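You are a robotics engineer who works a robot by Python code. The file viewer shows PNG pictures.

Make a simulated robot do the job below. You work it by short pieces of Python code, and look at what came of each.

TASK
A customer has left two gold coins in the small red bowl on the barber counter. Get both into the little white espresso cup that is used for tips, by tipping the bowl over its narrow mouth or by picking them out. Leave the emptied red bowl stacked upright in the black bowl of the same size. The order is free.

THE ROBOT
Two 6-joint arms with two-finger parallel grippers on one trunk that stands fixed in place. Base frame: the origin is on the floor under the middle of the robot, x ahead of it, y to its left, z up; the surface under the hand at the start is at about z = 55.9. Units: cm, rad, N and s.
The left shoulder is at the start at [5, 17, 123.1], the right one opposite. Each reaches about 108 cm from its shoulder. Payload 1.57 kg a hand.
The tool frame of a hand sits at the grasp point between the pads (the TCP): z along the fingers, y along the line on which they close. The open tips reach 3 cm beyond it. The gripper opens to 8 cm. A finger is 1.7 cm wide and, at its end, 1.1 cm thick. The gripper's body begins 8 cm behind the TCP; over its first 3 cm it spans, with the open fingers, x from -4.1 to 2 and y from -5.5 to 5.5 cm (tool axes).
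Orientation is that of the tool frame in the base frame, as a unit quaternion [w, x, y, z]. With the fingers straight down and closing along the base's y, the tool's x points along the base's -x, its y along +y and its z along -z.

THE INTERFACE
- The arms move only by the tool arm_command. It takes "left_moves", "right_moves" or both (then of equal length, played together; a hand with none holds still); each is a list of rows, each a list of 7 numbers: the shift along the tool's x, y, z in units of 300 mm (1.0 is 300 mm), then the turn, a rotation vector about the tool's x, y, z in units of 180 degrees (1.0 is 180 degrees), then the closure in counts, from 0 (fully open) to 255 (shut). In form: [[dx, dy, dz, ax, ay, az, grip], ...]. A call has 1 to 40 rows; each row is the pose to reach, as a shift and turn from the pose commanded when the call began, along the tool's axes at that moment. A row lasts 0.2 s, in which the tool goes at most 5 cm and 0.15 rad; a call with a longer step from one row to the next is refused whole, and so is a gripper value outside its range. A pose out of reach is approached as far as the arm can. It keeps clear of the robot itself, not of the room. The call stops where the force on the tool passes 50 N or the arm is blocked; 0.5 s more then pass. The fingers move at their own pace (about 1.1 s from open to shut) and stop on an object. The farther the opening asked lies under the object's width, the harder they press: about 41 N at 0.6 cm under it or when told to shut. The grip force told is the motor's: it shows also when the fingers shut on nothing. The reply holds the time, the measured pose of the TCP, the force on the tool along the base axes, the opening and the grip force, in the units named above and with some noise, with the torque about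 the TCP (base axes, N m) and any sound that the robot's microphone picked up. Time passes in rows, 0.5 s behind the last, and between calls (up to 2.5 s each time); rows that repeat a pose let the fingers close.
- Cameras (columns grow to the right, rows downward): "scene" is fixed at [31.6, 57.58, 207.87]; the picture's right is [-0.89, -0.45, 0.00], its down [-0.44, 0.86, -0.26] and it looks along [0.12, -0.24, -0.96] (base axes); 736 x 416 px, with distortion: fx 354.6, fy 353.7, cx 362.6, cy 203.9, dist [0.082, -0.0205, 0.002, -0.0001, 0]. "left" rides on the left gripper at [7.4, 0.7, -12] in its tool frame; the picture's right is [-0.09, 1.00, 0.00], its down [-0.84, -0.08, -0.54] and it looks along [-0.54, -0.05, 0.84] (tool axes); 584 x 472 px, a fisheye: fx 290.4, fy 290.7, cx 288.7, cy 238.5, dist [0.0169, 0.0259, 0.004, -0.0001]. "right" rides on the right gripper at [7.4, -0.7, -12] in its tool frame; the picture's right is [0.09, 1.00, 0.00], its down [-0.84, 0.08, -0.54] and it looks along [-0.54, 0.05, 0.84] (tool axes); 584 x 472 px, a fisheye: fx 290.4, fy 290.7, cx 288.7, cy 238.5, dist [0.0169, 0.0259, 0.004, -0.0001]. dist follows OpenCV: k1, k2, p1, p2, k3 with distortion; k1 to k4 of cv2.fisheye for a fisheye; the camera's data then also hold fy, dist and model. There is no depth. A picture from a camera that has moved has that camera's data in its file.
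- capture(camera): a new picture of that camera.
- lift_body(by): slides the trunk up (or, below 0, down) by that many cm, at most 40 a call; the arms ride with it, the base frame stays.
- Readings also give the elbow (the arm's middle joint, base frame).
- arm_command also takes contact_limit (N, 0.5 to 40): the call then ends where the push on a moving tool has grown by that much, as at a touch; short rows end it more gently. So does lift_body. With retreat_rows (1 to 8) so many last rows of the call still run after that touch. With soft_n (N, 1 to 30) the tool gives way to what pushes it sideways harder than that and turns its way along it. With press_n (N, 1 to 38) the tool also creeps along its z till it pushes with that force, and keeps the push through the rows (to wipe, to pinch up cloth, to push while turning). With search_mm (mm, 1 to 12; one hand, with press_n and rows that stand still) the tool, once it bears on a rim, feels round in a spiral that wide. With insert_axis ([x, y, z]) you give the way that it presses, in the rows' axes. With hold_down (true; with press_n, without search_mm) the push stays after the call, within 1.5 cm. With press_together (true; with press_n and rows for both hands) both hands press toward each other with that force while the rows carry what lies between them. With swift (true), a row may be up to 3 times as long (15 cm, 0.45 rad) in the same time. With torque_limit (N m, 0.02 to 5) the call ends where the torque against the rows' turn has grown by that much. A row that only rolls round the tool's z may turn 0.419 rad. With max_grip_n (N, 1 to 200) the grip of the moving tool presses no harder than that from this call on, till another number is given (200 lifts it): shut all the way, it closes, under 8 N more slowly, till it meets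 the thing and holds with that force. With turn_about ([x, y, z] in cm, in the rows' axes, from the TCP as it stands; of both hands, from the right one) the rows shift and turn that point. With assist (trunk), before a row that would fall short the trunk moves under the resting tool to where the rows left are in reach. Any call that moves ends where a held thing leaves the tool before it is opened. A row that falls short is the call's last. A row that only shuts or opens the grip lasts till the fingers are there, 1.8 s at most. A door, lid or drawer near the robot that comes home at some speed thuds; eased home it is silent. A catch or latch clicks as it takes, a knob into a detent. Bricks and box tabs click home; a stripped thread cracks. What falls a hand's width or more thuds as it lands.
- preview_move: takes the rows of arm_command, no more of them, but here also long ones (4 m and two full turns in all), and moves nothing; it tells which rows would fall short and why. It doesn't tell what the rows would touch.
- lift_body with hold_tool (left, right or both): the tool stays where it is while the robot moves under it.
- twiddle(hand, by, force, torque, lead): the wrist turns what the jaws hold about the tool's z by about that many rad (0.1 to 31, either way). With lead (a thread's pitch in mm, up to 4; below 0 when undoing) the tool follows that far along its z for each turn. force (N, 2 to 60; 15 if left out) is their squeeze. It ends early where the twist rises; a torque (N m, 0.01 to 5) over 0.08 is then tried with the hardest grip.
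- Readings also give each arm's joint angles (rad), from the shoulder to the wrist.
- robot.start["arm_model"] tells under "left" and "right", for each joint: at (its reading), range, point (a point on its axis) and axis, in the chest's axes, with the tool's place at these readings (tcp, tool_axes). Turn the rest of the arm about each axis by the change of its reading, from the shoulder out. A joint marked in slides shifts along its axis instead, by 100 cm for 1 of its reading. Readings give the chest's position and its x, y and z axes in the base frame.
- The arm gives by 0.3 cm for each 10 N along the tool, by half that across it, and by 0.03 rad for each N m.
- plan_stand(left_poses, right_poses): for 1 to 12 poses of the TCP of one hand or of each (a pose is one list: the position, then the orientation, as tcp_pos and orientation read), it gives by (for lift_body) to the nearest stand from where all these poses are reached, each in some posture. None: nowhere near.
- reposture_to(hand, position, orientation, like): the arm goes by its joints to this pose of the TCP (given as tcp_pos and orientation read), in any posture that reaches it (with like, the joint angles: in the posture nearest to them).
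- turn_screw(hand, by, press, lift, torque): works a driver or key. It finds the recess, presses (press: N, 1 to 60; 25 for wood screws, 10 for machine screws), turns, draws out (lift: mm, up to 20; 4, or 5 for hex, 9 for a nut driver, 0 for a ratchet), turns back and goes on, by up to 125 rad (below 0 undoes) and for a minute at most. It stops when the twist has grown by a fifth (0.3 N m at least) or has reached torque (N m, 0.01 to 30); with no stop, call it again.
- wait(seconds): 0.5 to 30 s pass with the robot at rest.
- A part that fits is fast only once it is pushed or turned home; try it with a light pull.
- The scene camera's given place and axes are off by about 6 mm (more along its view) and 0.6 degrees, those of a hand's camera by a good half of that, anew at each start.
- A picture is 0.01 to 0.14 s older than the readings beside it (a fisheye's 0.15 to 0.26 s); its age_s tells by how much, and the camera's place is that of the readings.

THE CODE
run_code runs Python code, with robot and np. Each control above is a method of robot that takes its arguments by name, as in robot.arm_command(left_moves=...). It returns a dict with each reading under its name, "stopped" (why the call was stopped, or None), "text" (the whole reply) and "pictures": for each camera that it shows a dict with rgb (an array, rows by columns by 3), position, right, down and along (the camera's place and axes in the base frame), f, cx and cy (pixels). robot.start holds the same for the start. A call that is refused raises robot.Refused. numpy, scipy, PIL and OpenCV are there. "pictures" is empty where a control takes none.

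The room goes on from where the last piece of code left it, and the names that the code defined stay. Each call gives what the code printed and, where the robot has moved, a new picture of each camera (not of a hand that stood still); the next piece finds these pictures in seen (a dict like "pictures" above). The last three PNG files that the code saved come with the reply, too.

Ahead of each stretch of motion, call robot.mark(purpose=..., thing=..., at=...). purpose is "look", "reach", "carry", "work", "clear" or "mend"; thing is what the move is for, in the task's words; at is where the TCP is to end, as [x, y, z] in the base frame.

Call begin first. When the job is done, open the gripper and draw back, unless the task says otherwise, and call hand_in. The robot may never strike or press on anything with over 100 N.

Request:
begin()

```text
The code runs in /workdir/runs/start0.
time_s: 0.0
left_tcp_pos: [79.46, 17.03, 101.01]
left_orientation: [-0.001, -0.001, 1.0, -0.001]
left_contact_force: [0.3, -0.2, 0.2]
left_moment: [-0.02, -0.02, 0.04]
left_grip_width: 7.99
left_grasp_force: 0.0
left_joint angles: [0.0, 0.0, 0.155, 0.187, 0.0, -1.571, 0.0]
left_elbow: [69.43, 17.14, 123.08]
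right_tcp_pos: [79.32, -16.95, 100.95]
right_orientation: [-0.001, 0.0, 1.0, 0.001]
right_contact_force: [-0.5, 0.0, -0.5]
right_moment: [0.03, 0.0, -0.01]
right_grip_width: 8.01
right_grasp_force: 0.1
right_joint angles: [0.0, 0.0, 0.154, 0.188, 0.0, -1.571, 0.0]
right_elbow: [69.3, -17.04, 122.88]
trunk travel left (down, up): [-73.6, 23.4]
chest position: [0.25, 0.02, 122.91]
chest axes: [[1.0, 0.0, -0.0009], [0.0, 1.0, 0.0], [0.0009, 0.0, 1.0]]
at 0 s; pictures: scene, right, left
```

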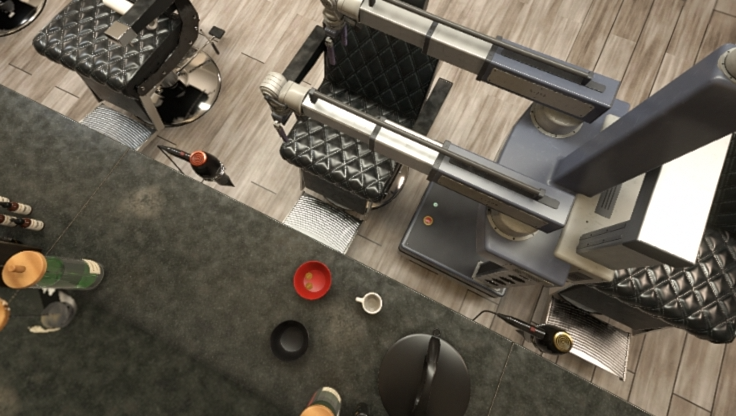

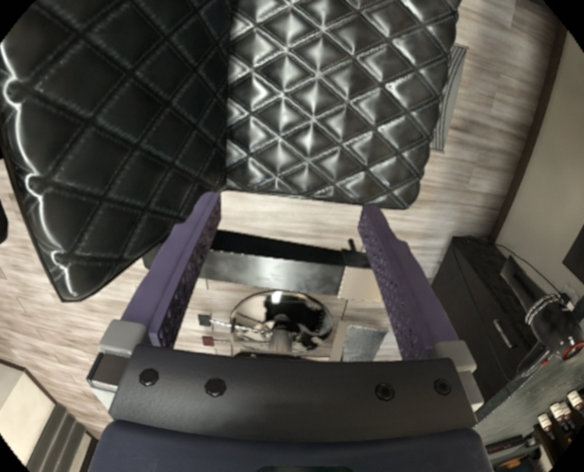

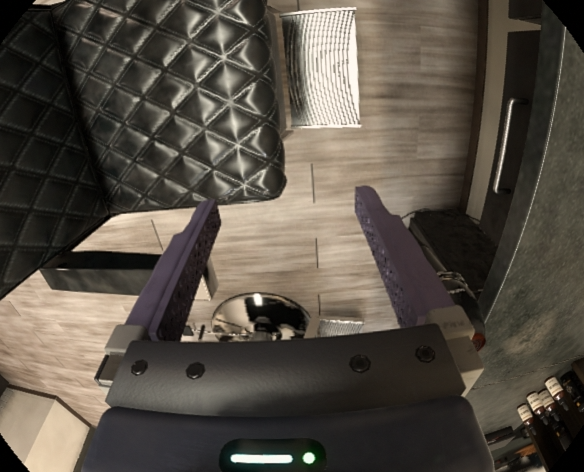

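```python
from PIL import Image
import cv2, json
s=robot.start
print({k:v for k,v in s.items() if k not in ('pictures','text')})
for k,p in s['pictures'].items():
    print(k,{a:b for a,b in p.items() if a!='rgb'})
im=Image.fromarray(s['pictures']['scene']['rgb'])
im.resize((736*2,416*2),Image.LANCZOS).save('a.png')
im.crop((250,240,410,380)).resize((160*7,140*7),Image.BICUBIC).save('b.png')
```

```text
{'stopped': None, 'time_s': 0.0, 'left_tcp_pos': [79.46, 17.03, 101.01], 'left_orientation': [-0.001, -0.001, 1.0, -0.001], 'left_contact_force': [0.3, -0.2, 0.2], 'left_moment': [-0.02, -0.02, 0.04], 'left_grip_width': 7.99, 'left_grasp_force': 0.0, 'left_joint angles': [0.0, 0.0, 0.155, 0.187, 0.0, -1.571, 0.0], 'left_elbow': [69.43, 17.14, 123.08], 'right_tcp_pos': [79.32, -16.95, 100.95], 'right_orientation': [-0.001, 0.0, 1.0, 0.001], 'right_contact_force': [-0.5, 0.0, -0.5], 'right_moment': [0.03, 0.0, -0.01], 'right_grip_width': 8.01, 'right_grasp_force': 0.1, 'right_joint angles': [0.0, 0.0, 0.154, 0.188, 0.0, -1.571, 0.0], 'right_elbow': [69.3, -17.04, 122.88], 'trunk travel left (down, up)': [-73.6, 23.4], 'chest position': [0.25, 0.02, 122.91], 'chest axes': [[1.0, 0.0, -0.0009], [0.0, 1.0, 0.0], [0.0009, 0.0, 1.0]], 'arm_model': {'left': {'at': [0.0, 0.0, 0.15499, 0.18762, 0.0, -1.5708, 0.0], 'range': [[-1.8675, 1.8675], [0.0, 0.0], [0.0, 0.24435], [0.0, 0.24435], [-2.86234, 2.86234], [-2.00713, 2.00713], [-3.00197, 3.00197]], 'point': [[4.9, 17.0, -10.93], [4.89, 17.0, 0.07], [48.39, 17.0, 0.11], [69.14, 17.0, 0.13], [69.14, 17.0, 0.13], [79.14, 17.0, 0.14], [79.15, 17.0, -6.36]], 'axis': [[-0.0009, 0.0, 1.0], [0.0, 0.0, 0.0], [1.0, 0.0, 0.0009], [1.0, 0.0, 0.0009], [-1.0, 0.0, -0.0009], [0.0, -1.0, -0.0001], [-0.0009, -0.0001, 1.0]], 'slides': [False, False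, True, True, False, False, False], 'tcp': [79.16, 17.0, -21.86], 'tool_axes': [[-1.0, 0.0, -0.0009], [0.0, 1.0, 0.0001], [0.0009, 0.0001, -1.0]]}, 'right': {'at': [0.0, 0.0, 0.15324, 0.18919, 0.0, -1.5708, 0.00017], 'range': [[-1.8675, 1.8675], [0.0, 0.0], [0.0, 0.24435], [0.0, 0.24435], [-2.86234, 2.86234], [-2.00713, 2.00713], [-3.00197, 3.00197]], 'point': [[4.9, -17.0, -10.93], [4.89, -17.0, 0.07], [48.22, -17.0, 0.11], [69.14, -17.0, 0.13], [69.14, -17.0, 0.13], [79.14, -17.0, 0.14], [79.15, -17.0, -6.36]], 'axis': [[0.0009, 0.0, -1.0], [0.0, 0.0, 0.0], [1.0, 0.0, 0.0009], [1.0, 0.0, 0.0009], [1.0, 0.0, 0.0009], [0.0, -1.0, 0.0001], [0.0009, -0.0001, -1.0]], 'slides': [False, False, True, True, False, False, False], 'tcp': [79.16, -17.0, -21.86], 'tool_axes': [[-1.0, 0.0001, -0.0009], [0.0001, 1.0, -0.0001], [0.0009, -0.0001, -1.0]]}}}
scene {'position': array([ 31.6 ,  57.58, 207.87]), 'right': array([-0.8907, -0.4545,  0.    ]), 'down': array([-0.4383,  0.859 , -0.2647]), 'along': array([ 0.1203, -0.2357, -0.9643]), 'f': 354.6, 'cx': 362.6, 'cy': 203.9, 'fy': 353.7, 'dist': array([ 0.082 , -0.0205,  0.002 , -0.0001,  0.    ]), 'model': 'radial', 'age_s': 0.076}
right {'position': array([ 72.14, -17.71, 113.02]), 'right': array([-0.0924,  0.9958, -0.0011]), 'down': array([0.838 , 0.0784, 0.5399]), 'along': array([ 0.5377,  0.049 , -0.8417]), 'f': 290.4, 'cx': 288.7, 'cy': 238.5, 'fy': 290.7, 'dist': array([ 0.0169,  0.0259,  0.004 , -0.0001]), 'model': 'fisheye', 'age_s': 0.186}
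left {'position': array([ 72.01,  17.59, 113.  ]), 'right': array([8.96e-02, 9.96e-01, 3.00e-04]), 'down': array([ 0.8376, -0.0754,  0.541 ]), 'along': array([ 0.5389, -0.0483, -0.841 ]), 'f': 290.4, 'cx': 288.7, 'cy': 238.5, 'fy': 290.7, 'dist': array([ 0.0169,  0.0259,  0.004 , -0.0001]), 'model': 'fisheye', 'age_s': 0.179}
at 0 s; pictures: a.png, b.png
```

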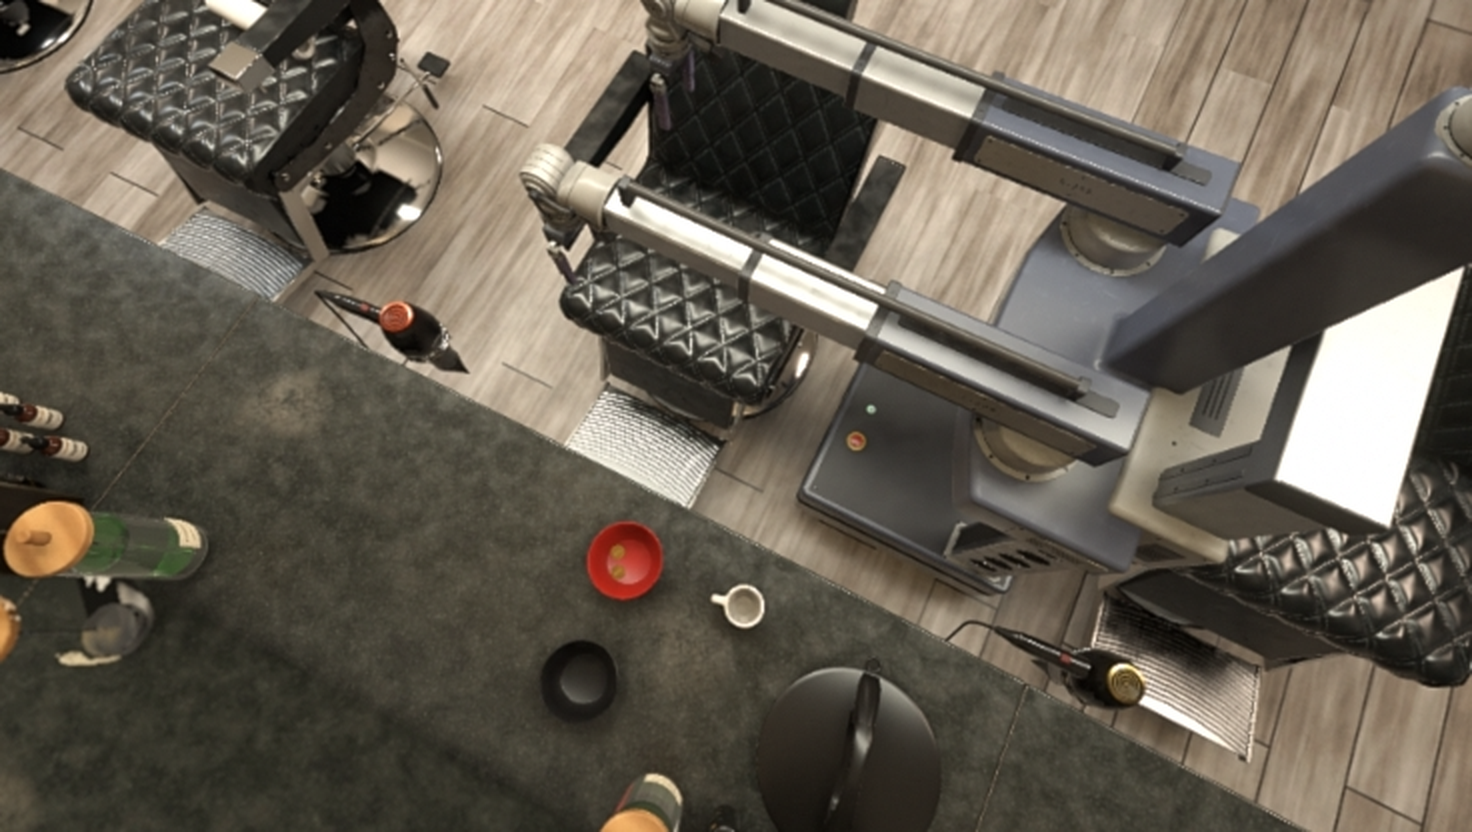

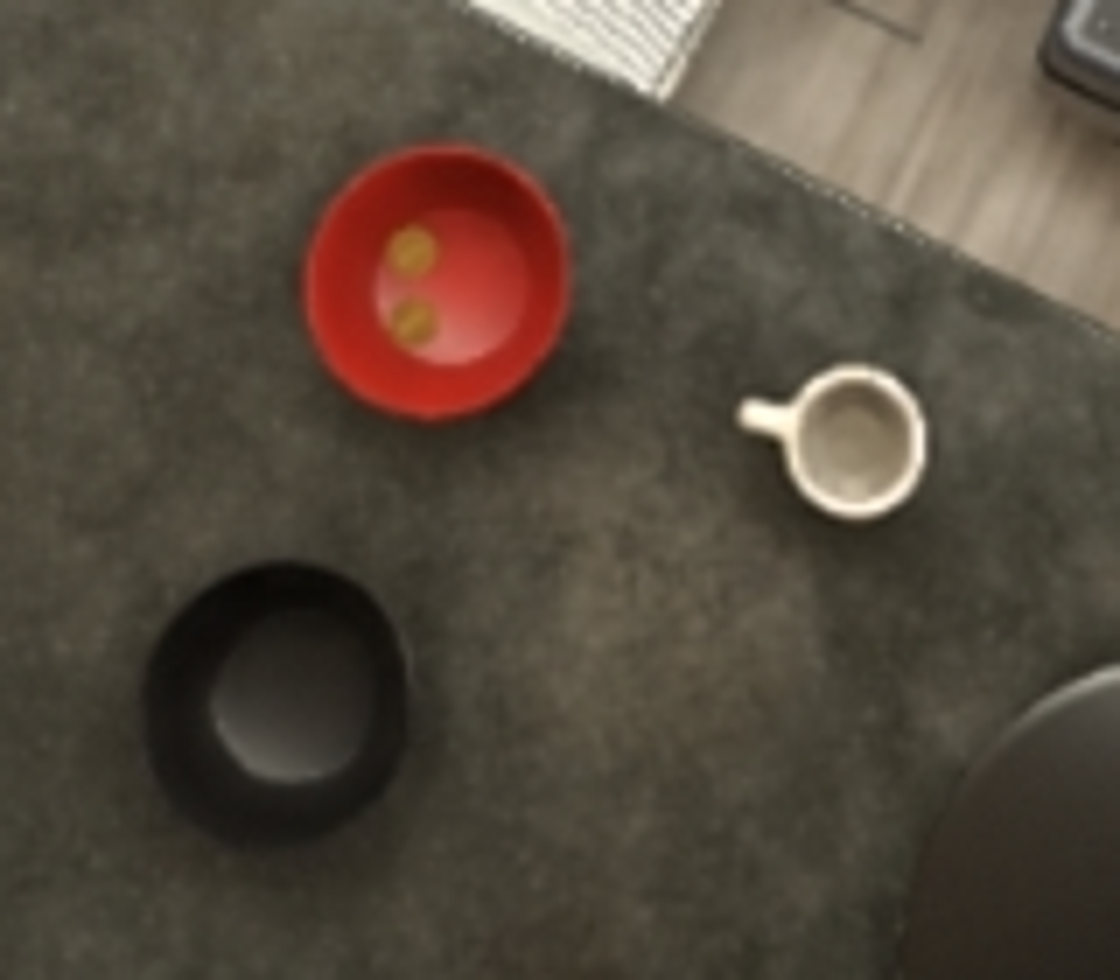

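```python
from scipy.spatial.transform import Rotation as Rot
from scipy.optimize import least_squares
np.set_printoptions(precision=3,suppress=True,linewidth=160)
def Kof(p): return np.array([[p['f'],0,p['cx']],[0,p['fy'],p['cy']],[0,0,1.]])
def Rof(p): return np.array([p['right'],p['down'],p['along']],float)
def ray(p,uv):
    uv=np.array(uv,float).reshape(-1,1,2)
    if p['model']=='fisheye': n=cv2.fisheye.undistortPoints(uv,Kof(p),np.array(p['dist'],float))
    else: n=cv2.undistortPoints(uv,Kof(p),np.array(p['dist'],float))
    n=n.reshape(-1,2); d=np.c_[n,np.ones(len(n))]@Rof(p)
    return d/np.linalg.norm(d,axis=1,keepdims=True)
def proj(p,X):
    X=np.array(X,float).reshape(-1,3); c=(X-p['position'])@Rof(p).T
    if p['model']=='fisheye':
        r=np.hypot(c[:,0],c[:,1]); th=np.arctan2(r,c[:,2]); k=p['dist']
        td=th*(1+k[0]*th**2+k[1]*th**4+k[2]*th**6+k[3]*th**8)
        return np.c_[p['f']*td*c[:,0]/np.maximum(r,1e-9)+p['cx'],p['fy']*td*c[:,1]/np.maximum(r,1e-9)+p['cy']]
    return cv2.projectPoints(c,np.zeros(3),np.zeros(3),Kof(p),np.array(p['dist'],float))[0].reshape(-1,2)
def onz(p,uv,z):
    d=ray(p,uv); t=(z-p['position'][2])/d[:,2]; return p['position']+d*t[:,None]
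def tri(obs):
    A=np.zeros((3,3));b=np.zeros(3)
    for p,uv in obs:
        d=ray(p,uv)[0];M=np.eye(3)-np.outer(d,d);A+=M;b+=M@p['position']
    X=np.linalg.solve(A,b); return X,[proj(p,X)[0]-np.array(uv) for p,uv in obs]
def crop(p,box,k,name,gamma=1,pts=None,grid=10):
    rgb=p['rgb'] if isinstance(p,dict) else p
    a=(255*(np.clip(rgb,0,255)/255.)**gamma).astype(np.uint8)[box[1]:box[3],box[0]:box[2]]
    a=cv2.resize(a,None,fx=k,fy=k,interpolation=cv2.INTER_CUBIC)
    if grid:
        for u in range(-(-box[0]//grid)*grid,box[2],grid):
            x=int((u-box[0]+.5)*k);cv2.line(a,(x,0),(x,6),(0,255,255),1);cv2.putText(a,str(u),(x-12,18),0,.35,(0,255,255))
        for v in range(-(-box[1]//grid)*grid,box[3],grid):
            y=int((v-box[1]+.5)*k);cv2.line(a,(0,y),(6,y),(0,255,255),1);cv2.putText(a,str(v),(8,y+4),0,.35,(0,255,255))
    if pts is not None:
        for u,v in np.array(pts).reshape(-1,2): cv2.circle(a,(int((u-box[0]+.5)*k),int((v-box[1]+.5)*k)),1,(0,255,0),-1)
    Image.fromarray(a).save(name)
def avg(cam,n=6):
    ps=[robot.capture(camera=cam)['pictures'][cam] for _ in range(n)]
    p=dict(ps[-1]);p['rgb']=np.mean([q['rgb'].astype(float) for q in ps],0)
    for k in ('position','right','down','along'): p[k]=np.mean([q[k] for q in ps],0)
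    return p
S0=avg('scene');L0=avg('left',3);R0=avg('right',3)
crop(L0,(400,0,584,472),3,'a.png',.7,grid=20)
crop(R0,(400,200,584,472),5,'b.png',.7,grid=20)
crop(S0,(0,70,260,350),5,'c.png',.7,grid=20)
for z in (80,90,100): print(z,onz(S0,[[312,280],[372,303],[289,340],[0,85],[345,254],[640,410]],z))
```

```text
80 [[ 50.758  59.123  80.   ]
 [ 28.522  56.486  80.   ]
 [ 47.986  79.461  80.   ]
 [194.03   47.171  80.   ]
 [ 44.683  45.855  80.   ]
 [-58.264  46.065  80.   ]]
90 [[ 49.259  59.003  90.   ]
 [ 28.763  56.571  90.   ]
 [ 46.705  77.75   90.   ]
 [181.328  47.985  90.   ]
 [ 43.66   46.772  90.   ]
 [-51.237  46.965  90.   ]]
100 [[ 47.761  58.882 100.   ]
 [ 29.004  56.657 100.   ]
 [ 45.423  76.039 100.   ]
 [168.625  48.799 100.   ]
 [ 42.636  47.689 100.   ]
 [-44.209  47.866 100.   ]]
at 0 s; pictures: a.png, b.png, c.png
```

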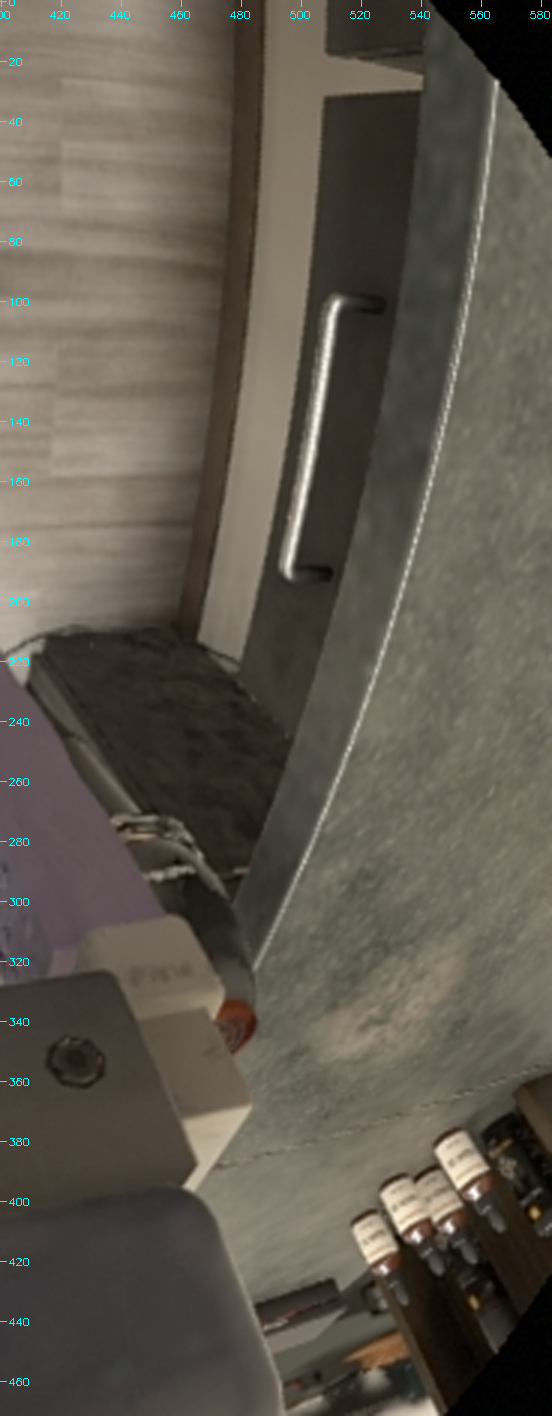

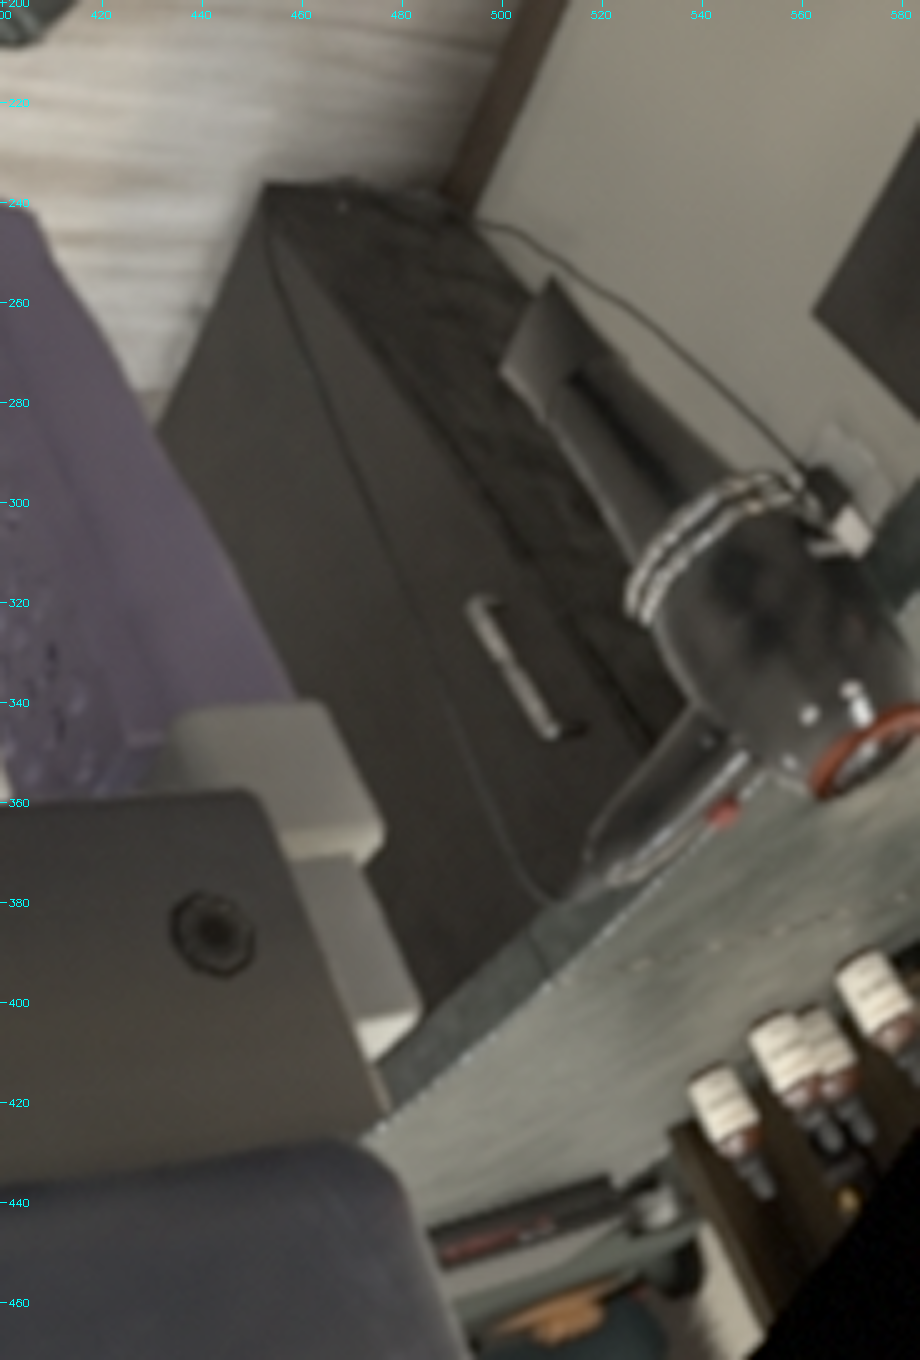

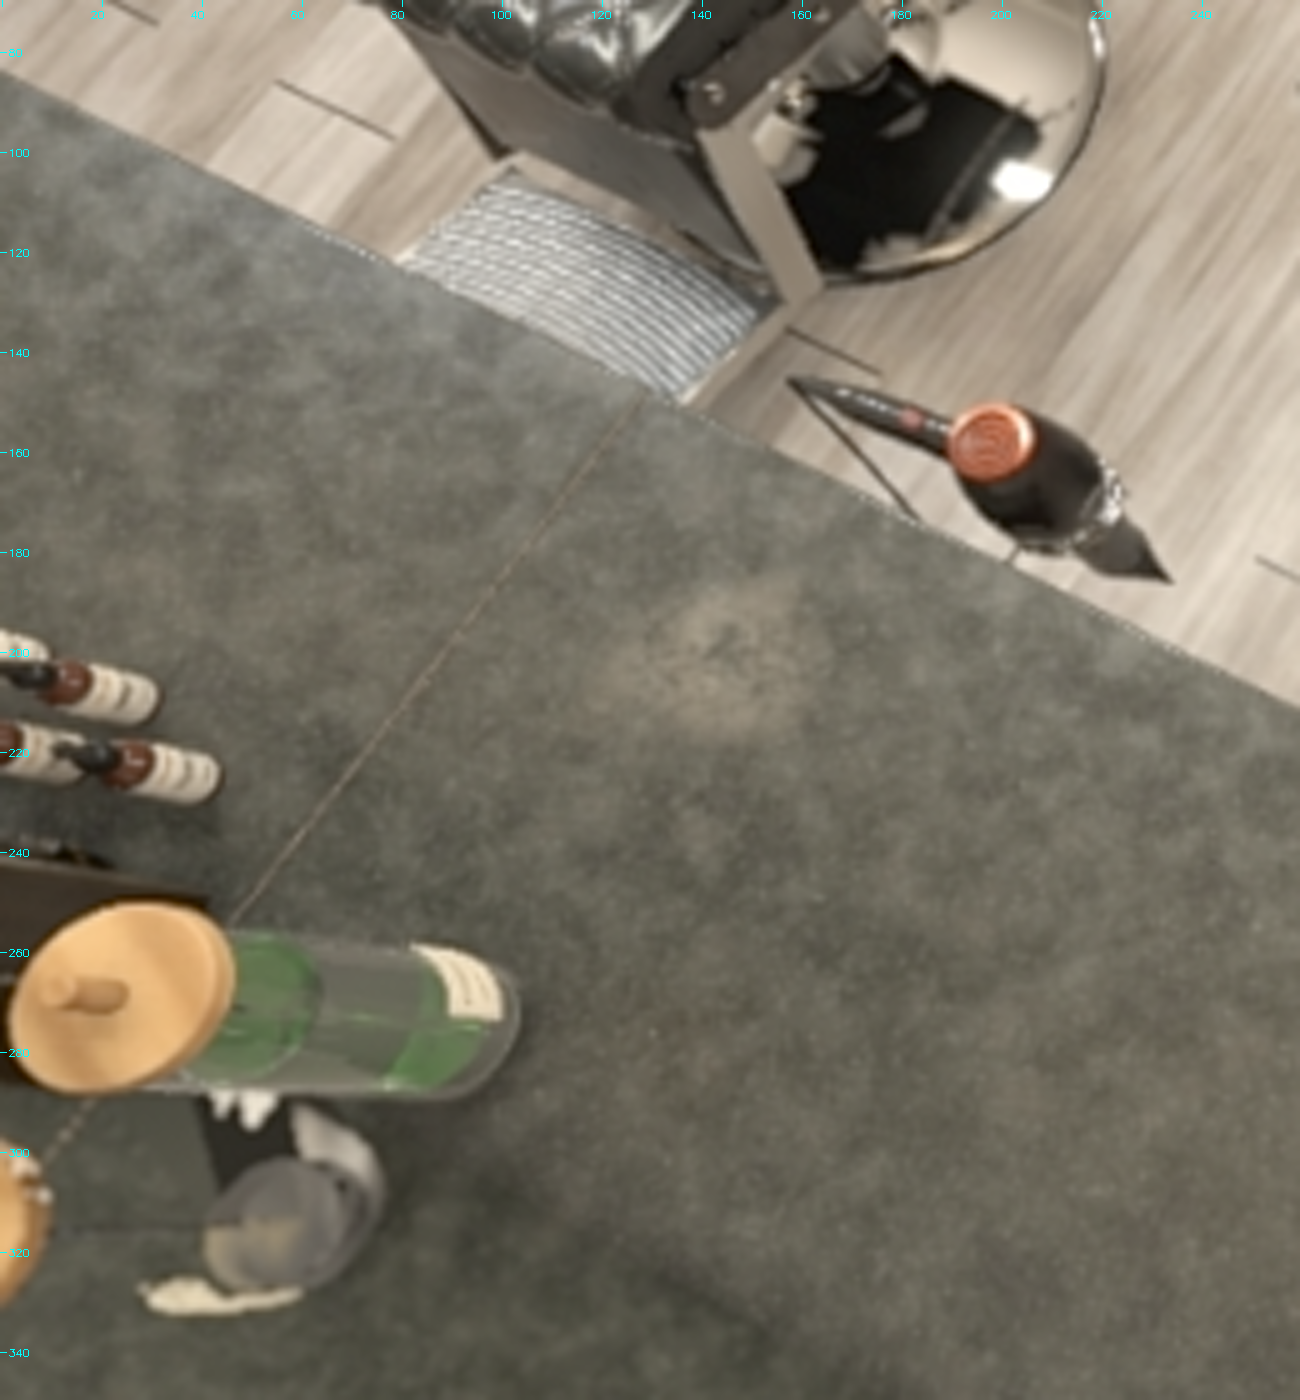

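```python
for z in (86,88,90,92,94):
    print(z,'L edge',onz(L0,[[564.5,30],[555,100],[537,190],[515,255],[486,318]],z)[:,1],'R edge',onz(R0,[[510,397],[476,425]],z)[:,1],'S',onz(S0,[[128,148],[230,198],[345,254.5],[380,273]],z)[:,1])
print(tri([(S0,(128,148)),(R0,(510,396.5))]))
print(tri([(S0,(38,225)),(R0,(573,391)),(L0,(550,377))]))
print(tri([(S0,(182,153)),(R0,(544,361.5))]))
crop(S0,(250,0,470,230),5,'a.png',.6,grid=20)
crop(R0,(0,0,584,472),2,'b.png',.6,grid=40)
crop(L0,(0,0,584,472),2,'c.png',.6,grid=40)
```

```text
86 L edge [47.42  47.431 47.935 47.94  47.644] R edge [52.158 51.67 ] S [47.482 47.171 46.555 46.681]
88 L edge [45.21  45.221 45.687 45.692 45.417] R edge [46.987 46.534] S [47.648 47.342 46.736 46.86 ]
90 L edge [43.001 43.01  43.439 43.444 43.191] R edge [41.815 41.399] S [47.814 47.512 46.917 47.039]
92 L edge [40.791 40.8   41.192 41.196 40.965] R edge [36.643 36.263] S [47.979 47.683 47.098 47.218]
94 L edge [38.581 38.589 38.944 38.948 38.739] R edge [31.472 31.128] S [48.145 47.854 47.279 47.397]
(array([131.648,  47.2  ,  87.422]), [array([-1.791, -2.132]), array([ 1.395, -3.012])])
(array([138.419,  82.727,  88.294]), [array([-0.377, -0.99 ]), array([-1.064, -1.356]), array([2.144, 0.57 ])])
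(array([112.214,  40.722,  89.711]), [array([-1.28 , -1.336]), array([ 0.993, -2.611])])
at 0 s; pictures: a.png, b.png, c.png
```

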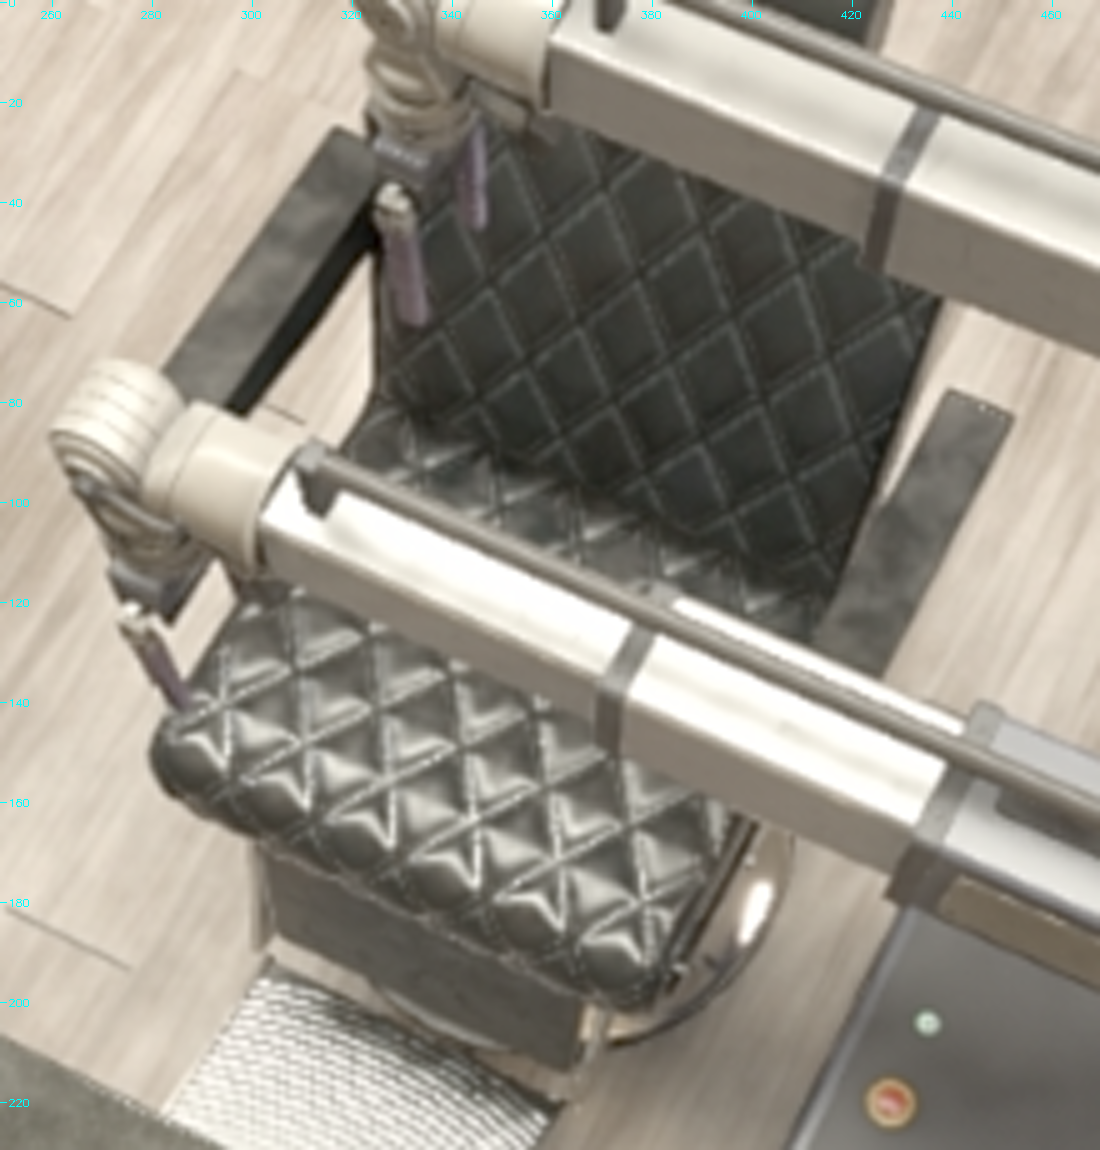

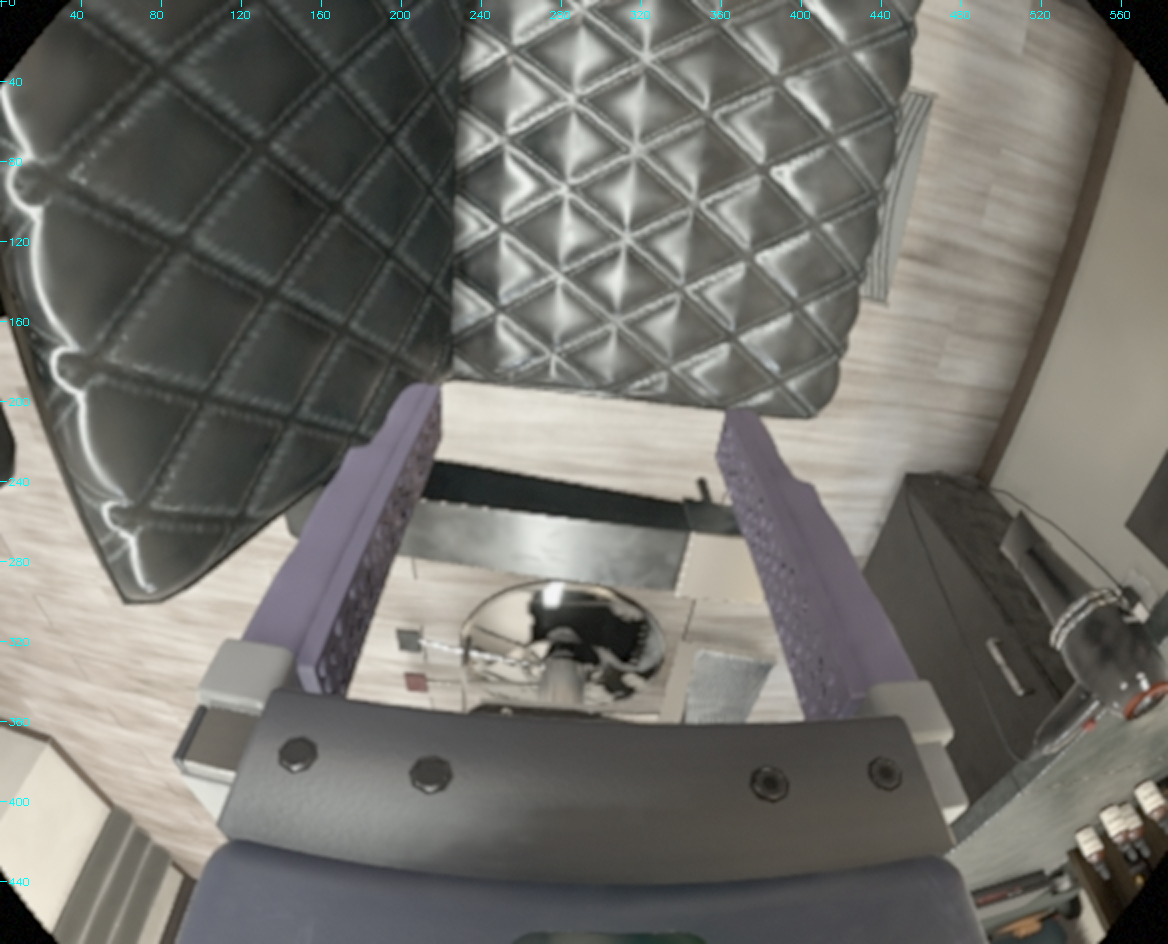

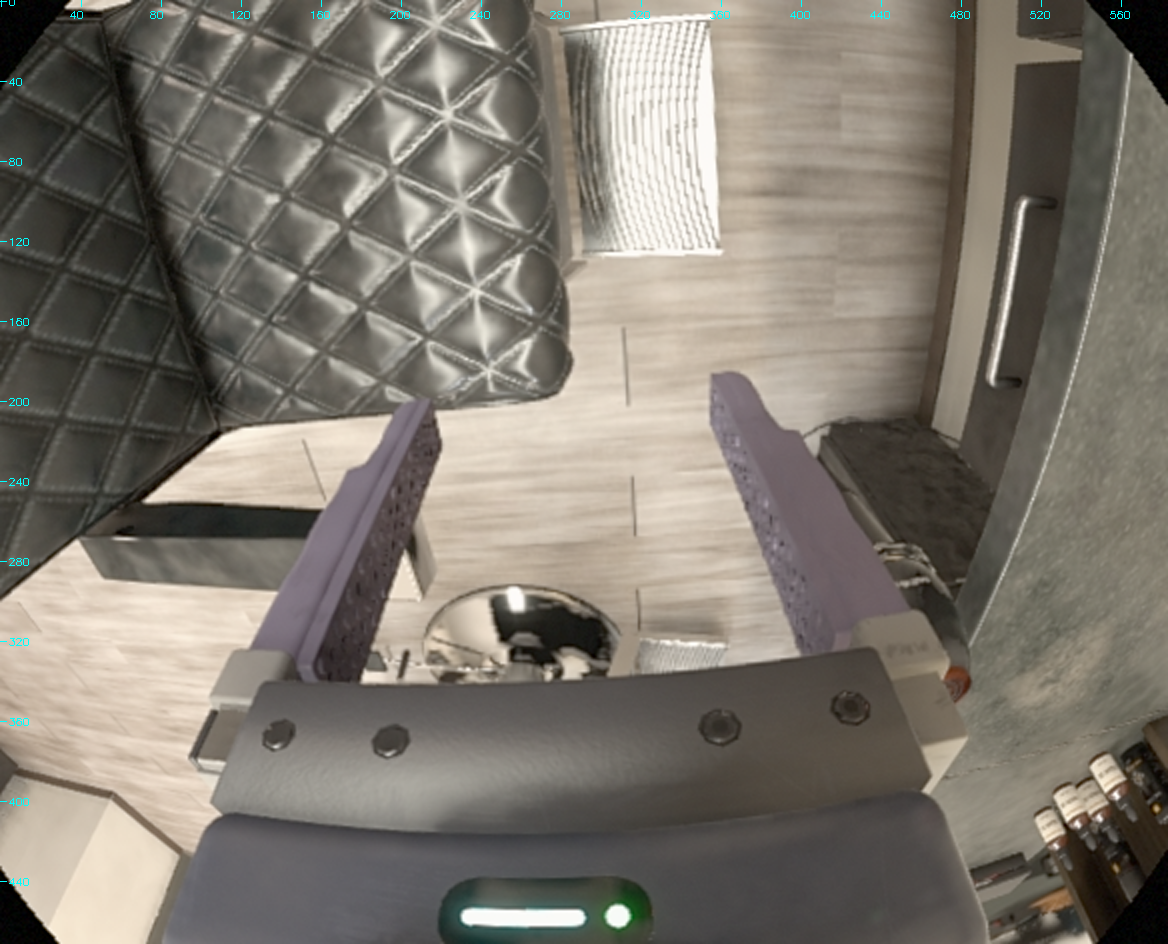

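```python
S0=avg('scene',12)
crop(S0,(288,256,338,306),20,'a.png',.8,grid=5)
crop(S0,(255,280,480,416),6,'b.png',.6,grid=10)
def q2R(q): return Rot.from_quat([q[1],q[2],q[3],q[0]]).as_matrix()
def R2q(R):
    q=Rot.from_matrix(R).as_quat(); return [q[3],q[0],q[1],q[2]]
def row(p0,R0_,p,R,g):
    return [float(x) for x in list(R0_.T@(np.array(p)-p0)/30)+list(Rot.from_matrix(R0_.T@R).as_rotvec()/np.pi)]+[int(g)]
RD=np.diag([-1.,1,-1])
def Rz(a): return Rot.from_euler('z',a,degrees=True).as_matrix()
p0=np.array(s['left_tcp_pos']);
for p,R in [((49,59,101),RD),((49,59,91),RD),((49,59,110),Rz(40)@RD),((49,59,120),Rz(40)@RD),((30,56,107),Rot.from_euler('y',-70,degrees=True).as_matrix()@Rz(90)@RD)]:
    print(p,robot.preview_move(left_moves=[row(p0,RD,p,R,0)])['text'])
```

```text
(49, 59, 101) every row is in reach
(49, 59, 91) left hand would fall short: row 1 (row 1: the arm can't take that pose from this posture; short by 51.6 cm and 0.0 rad; the last pose is in reach with the trunk moved by -10.0 cm; with assist the robot looks for a place from which the rows are in reach)
(49, 59, 110) left hand would fall short: row 1 (row 1: the arm can't take that pose from this posture; short by 51.5 cm and 0.681 rad; no clear posture reaches the last pose from here; with assist the robot looks for a place from which the rows are in reach)
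(49, 59, 120) left hand would fall short: row 1 (row 1: the arm can't take that pose from this posture; short by 55.0 cm and 0.698 rad; no clear posture reaches the last pose from here; with assist the robot looks for a place from which the rows are in reach)
(30, 56, 107) left hand would fall short: row 1 (row 1: the arm can't take that pose from this posture; short by 60.8 cm and 1.833 rad; no clear posture reaches the last pose from here; with assist the robot looks for a place from which the rows are in reach)
at 0 s; pictures: scene, a.png, b.png
```

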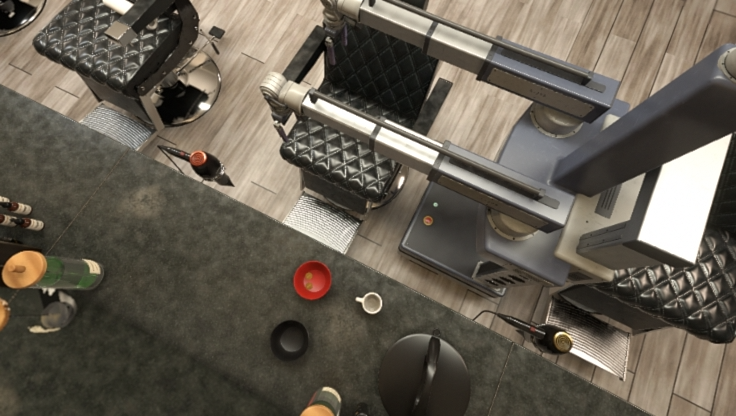

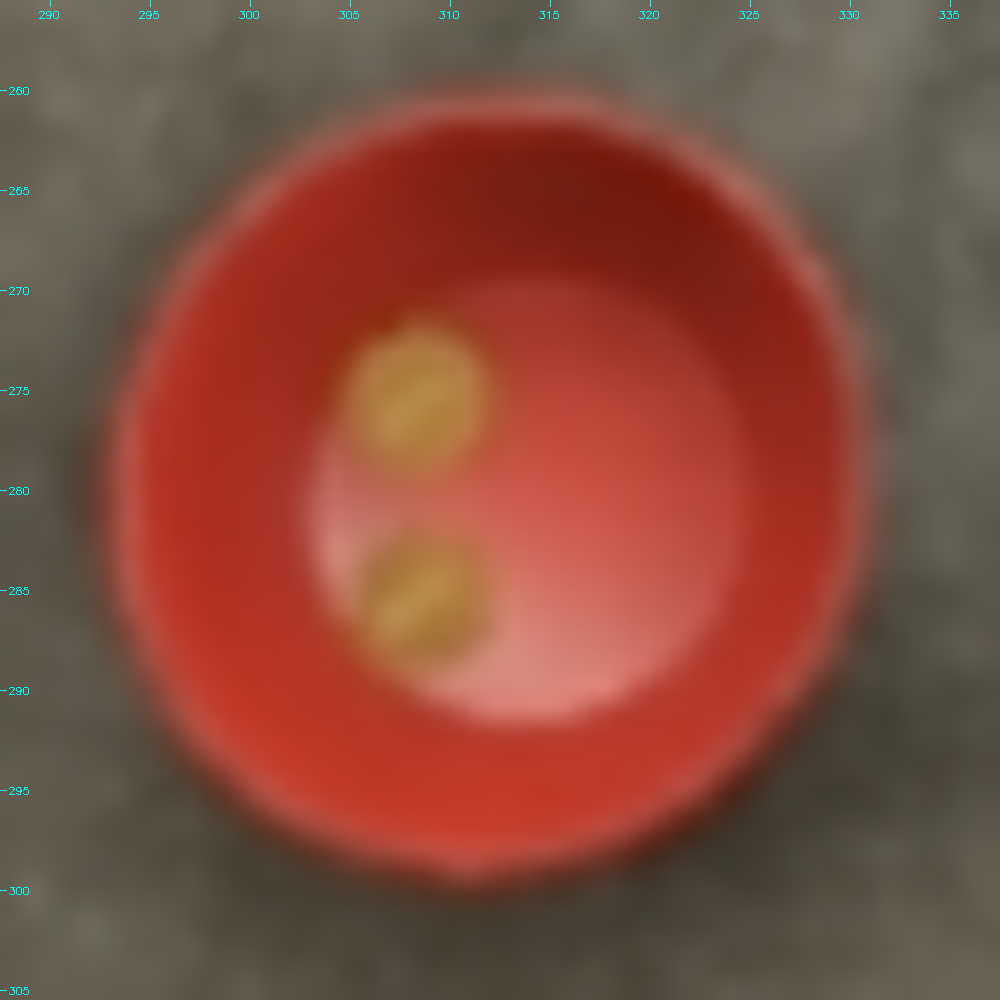

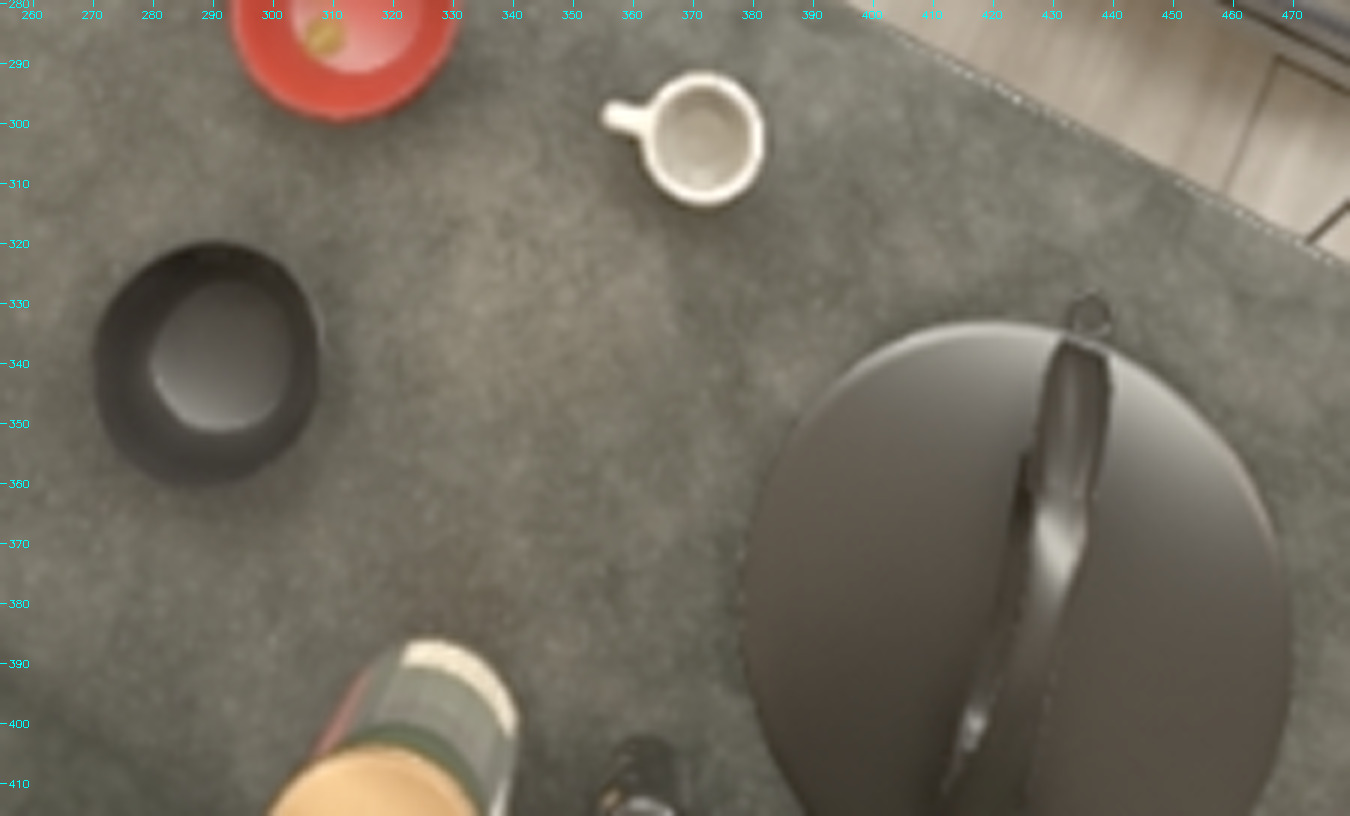

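```python
for dz in (-8,-6,-5,-4,-3,-2,-1,-.5,.5,1,2,3,4,5,6,8):
    print(dz,robot.preview_move(left_moves=[row(p0,RD,p0+[0,0,dz],RD,0)])['text'])
print(robot.preview_move(left_moves=[row(p0,RD,p0+[0,0,dz],RD,0) for dz in range(1,15)])['text'])
print(robot.preview_move(left_moves=[row(p0,RD,p0+[0,0,dz],RD,0) for dz in range(1,15)],right_moves=[row(p0,RD,p0+[0,0,dz],RD,0) for dz in range(1,15)])['text'])
print(robot.plan_stand(left_poses=[[49,59,110]+R2q(Rz(40)@RD)])['text'])
print('floor',onz(S0,[[314,280.5],[303,281],[325,280]],87.8))
print('coins',onz(S0,[[308.4,275.3],[308.6,285.8]],88))
for z in (91,92,93,94):print('rim',z,onz(S0,[[312,279.8],[293,281],[331,278.5]],z).ravel())
print('black floor',onz(S0,[[291.3,339]],87.8))
for z in (91,92,93,94):print('black rim',z,onz(S0,[[289,340]],z).ravel())
print('cup',onz(S0,[[371.8,302.6],[382.2,302.6],[380,302.6],[355,298.5]],93.5))
print('kettle',onz(S0,[[424,385],[378,385],[436,331]],100), 'jar',onz(S0,[[326,400]],87.3))
```

```text
-8 left hand would fall short: row 1 (row 1: the arm can't take that pose from this posture; short by 7.9 cm and 0.0 rad; no clear posture reaches the last pose from here; with assist the robot looks for a place from which the rows are in reach)
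-6 left hand would fall short: row 1 (row 1: the arm can't take that pose from this posture; short by 6.0 cm and 0.0 rad; no clear posture reaches the last pose from here; with assist the robot looks for a place from which the rows are in reach)
-5 left hand would fall short: row 1 (row 1: the arm can't take that pose from this posture; short by 4.9 cm and 0.0 rad; the last pose is in reach with the trunk moved by -5.0 cm; with assist the robot looks for a place from which the rows are in reach)
-4 left hand would fall short: row 1 (row 1: the arm can't take that pose from this posture; short by 3.9 cm and 0.0 rad; no clear posture reaches the last pose from here; with assist the robot looks for a place from which the rows are in reach)
-3 left hand would fall short: row 1 (row 1: the arm can't take that pose from this posture; short by 3.0 cm and 0.0 rad; no clear posture reaches the last pose from here; with assist the robot looks for a place from which the rows are in reach)
-2 left hand would fall short: row 1 (row 1: the arm can't take that pose from this posture; short by 2.0 cm and 0.0 rad; no clear posture reaches the last pose from here; with assist the robot looks for a place from which the rows are in reach)
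-1 left hand would fall short: row 1 (row 1: the arm can't take that pose from this posture; short by 1.0 cm and 0.0 rad; no clear posture reaches the last pose from here; with assist the robot looks for a place from which the rows are in reach)
-0.5 left hand would fall short: row 1 (row 1: the arm can't take that pose from this posture; short by 0.5 cm and 0.0 rad; no clear posture reaches the last pose from here; with assist the robot looks for a place from which the rows are in reach)
0.5 left hand would fall short: row 1 (row 1: the arm can't take that pose from this posture; short by 0.5 cm and 0.0 rad; no clear posture reaches the last pose from here; with assist the robot looks for a place from which the rows are in reach)
1 left hand would fall short: row 1 (row 1: the arm can't take that pose from this posture; short by 1.0 cm and 0.0 rad; no clear posture reaches the last pose from here; with assist the robot looks for a place from which the rows are in reach)
2 left hand would fall short: row 1 (row 1: the arm can't take that pose from this posture; short by 2.0 cm and 0.0 rad; no clear posture reaches the last pose from here; with assist the robot looks for a place from which the rows are in reach)
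3 left hand would fall short: row 1 (row 1: the arm can't take that pose from this posture; short by 3.0 cm and 0.0 rad; no clear posture reaches the last pose from here; it does with the tool turned by [-0.524, 0.0, 0.0] rad about the base axes; with assist the robot looks for a place from which the rows are in reach)
4 left hand would fall short: row 1 (row 1: the arm can't take that pose from this posture; short by 4.1 cm and 0.0 rad; no clear posture reaches the last pose from here; with assist the robot looks for a place from which the rows are in reach)
5 left hand would fall short: row 1 (row 1: the arm can't take that pose from this posture; short by 5.1 cm and 0.0 rad; the last pose is in reach with the trunk moved by 5.0 cm; with assist the robot looks for a place from which the rows are in reach)
6 left hand would fall short: row 1 (row 1: the arm can't take that pose from this posture; short by 6.0 cm and 0.0 rad; no clear posture reaches the last pose from here; with assist the robot looks for a place from which the rows are in reach)
8 left hand would fall short: row 1 (row 1: the arm can't take that pose from this posture; short by 8.1 cm and 0.0 rad; no clear posture reaches the last pose from here; with assist the robot looks for a place from which the rows are in reach)
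left hand would fall short: row 1, 2, 3, 4, 5, 6, 7, 8, 9, 10, 11, 12, 13, 14 (row 1: the arm can't take that pose from this posture; short by 1.0 cm and 0.0 rad; no clear posture reaches the last pose from here; with assist the robot looks for a place from which the rows are in reach)
left hand would fall short: row 1, 2, 3, 4, 5, 6, 7, 8, 9, 10, 11, 12, 13, 14 (row 1: the arm can't take that pose from this posture; short by 1.0 cm and 0.0 rad; no clear posture reaches the last pose from here; with assist the robot looks for a place from which the rows are in reach)
right hand would fall short: row 1, 2, 3, 4, 5, 6, 7, 8, 9, 10, 11, 12, 13, 14 (row 1: the arm can't take that pose from this posture; short by 1.0 cm and 0.0 rad; no clear posture reaches the last pose from here; with assist the robot looks for a place from which the rows are in reach)
by: None
floor [[48.923 58.873 87.8  ]
 [52.069 60.636 87.8  ]
 [45.771 57.103 87.8  ]]
coins [[51.362 58.243 88.   ]
 [49.639 61.136 88.   ]]
rim 91 [49.14  58.936 91.    54.372 61.984 91.    43.901 55.835 91.   ]
rim 92 [48.99  58.925 92.    54.177 61.946 92.    43.795 55.85  92.   ]
rim 93 [48.84  58.913 93.    53.983 61.909 93.    43.69  55.865 93.   ]
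rim 94 [48.69  58.901 94.    53.788 61.871 94.    43.585 55.88  94.   ]
black floor [[46.493 77.56  87.8  ]]
black rim 91 [46.577 77.579 91.   ]
black rim 92 [46.448 77.408 92.   ]
black rim 93 [46.32  77.237 93.   ]
black rim 94 [46.192 77.066 94.   ]
cup [[28.955 56.524 93.5  ]
 [26.099 55.061 93.5  ]
 [26.703 55.371 93.5  ]
 [34.129 57.807 93.5  ]]
kettle [[  7.054  69.064 100.   ]
 [ 18.118  74.805 100.   ]
 [  9.52   55.086 100.   ]] jar [[28.677 87.43  87.3  ]]
at 0 s; pictures: scene
```

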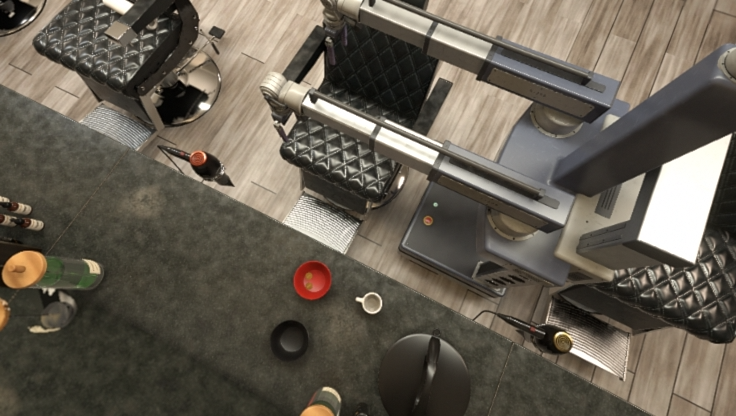

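```python
crop(L0,(140,170,440,350),4,'a.png',.7,grid=20)
print('armrest', tri([(R0,(344,266)),(L0,(189.5,267))]))
print('armrest rear outer', tri([(S0,(316.5,25)),(L0,(51,288))]))
print('armrest rear inner', tri([(S0,(326,30)),(L0,(40,268))]))
for z in (70,74,78,82):
    print(z,onz(R0,[[250,255],[344,266],[339,297],[250,286]],z).ravel(),'|',onz(L0,[[100,267],[100,291]],z).ravel())
print(ray(R0,[[62,300],[76,296],[15,85],[226,180]]))
for z in (95,100,105): print(z,onz(R0,[[62,300],[76,296],[15,85]],z).ravel())
print(onz(R0,[[226,180],[228,40]],55.9))
crop(S0,(390,80,736,380),4,'b.png',.7,grid=20)
```

```text
armrest (array([103.972,  -4.459,  70.867]), [array([ 0.082, -0.828]), array([0.03 , 0.797])])
armrest rear outer (array([103.068, -37.592,  76.762]), [array([-0.693, -0.183]), array([-0.748, -1.158])])
armrest rear inner (array([ 98.058, -37.539,  76.468]), [array([-0.043, -0.025]), array([-0.03 , -0.092])])
70 [103.872 -21.961  70.    104.824  -4.158  70.    112.984  -3.49   70.    111.556 -21.863  70.   ] | [103.242 -26.763  70.    110.271 -30.758  70.   ]
74 [100.921 -21.566  74.    101.785  -5.418  74.    109.186  -4.813  74.    107.891 -21.477  74.   ] | [100.337 -22.638  74.    106.712 -26.261  74.   ]
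78 [ 97.971 -21.171  78.     98.746  -6.678  78.    105.389  -6.135  78.    104.226 -21.091  78.   ] | [ 97.432 -18.512  78.    103.153 -21.763  78.   ]
82 [ 95.02  -20.775  82.     95.707  -7.938  82.    101.591  -7.457  82.    100.561 -20.705  82.   ] | [ 94.526 -14.386  82.     99.594 -17.266  82.   ]
[[ 0.597 -0.635 -0.49 ]
 [ 0.604 -0.602 -0.522]
 [-0.004 -0.751 -0.66 ]
 [ 0.368 -0.18  -0.912]]
95 [ 94.094 -41.044  95.     92.968 -38.477  95.     72.039 -38.215  95.   ]
100 [ 88.002 -34.57  100.     87.189 -32.715 100.     72.067 -32.526 100.   ]
105 [ 81.911 -28.095 105.     81.41  -26.953 105.     72.095 -26.836 105.   ]
[[ 95.2   -28.994  55.9  ]
 [ 66.827 -29.399  55.9  ]]
at 0 s; pictures: a.png, b.png
```

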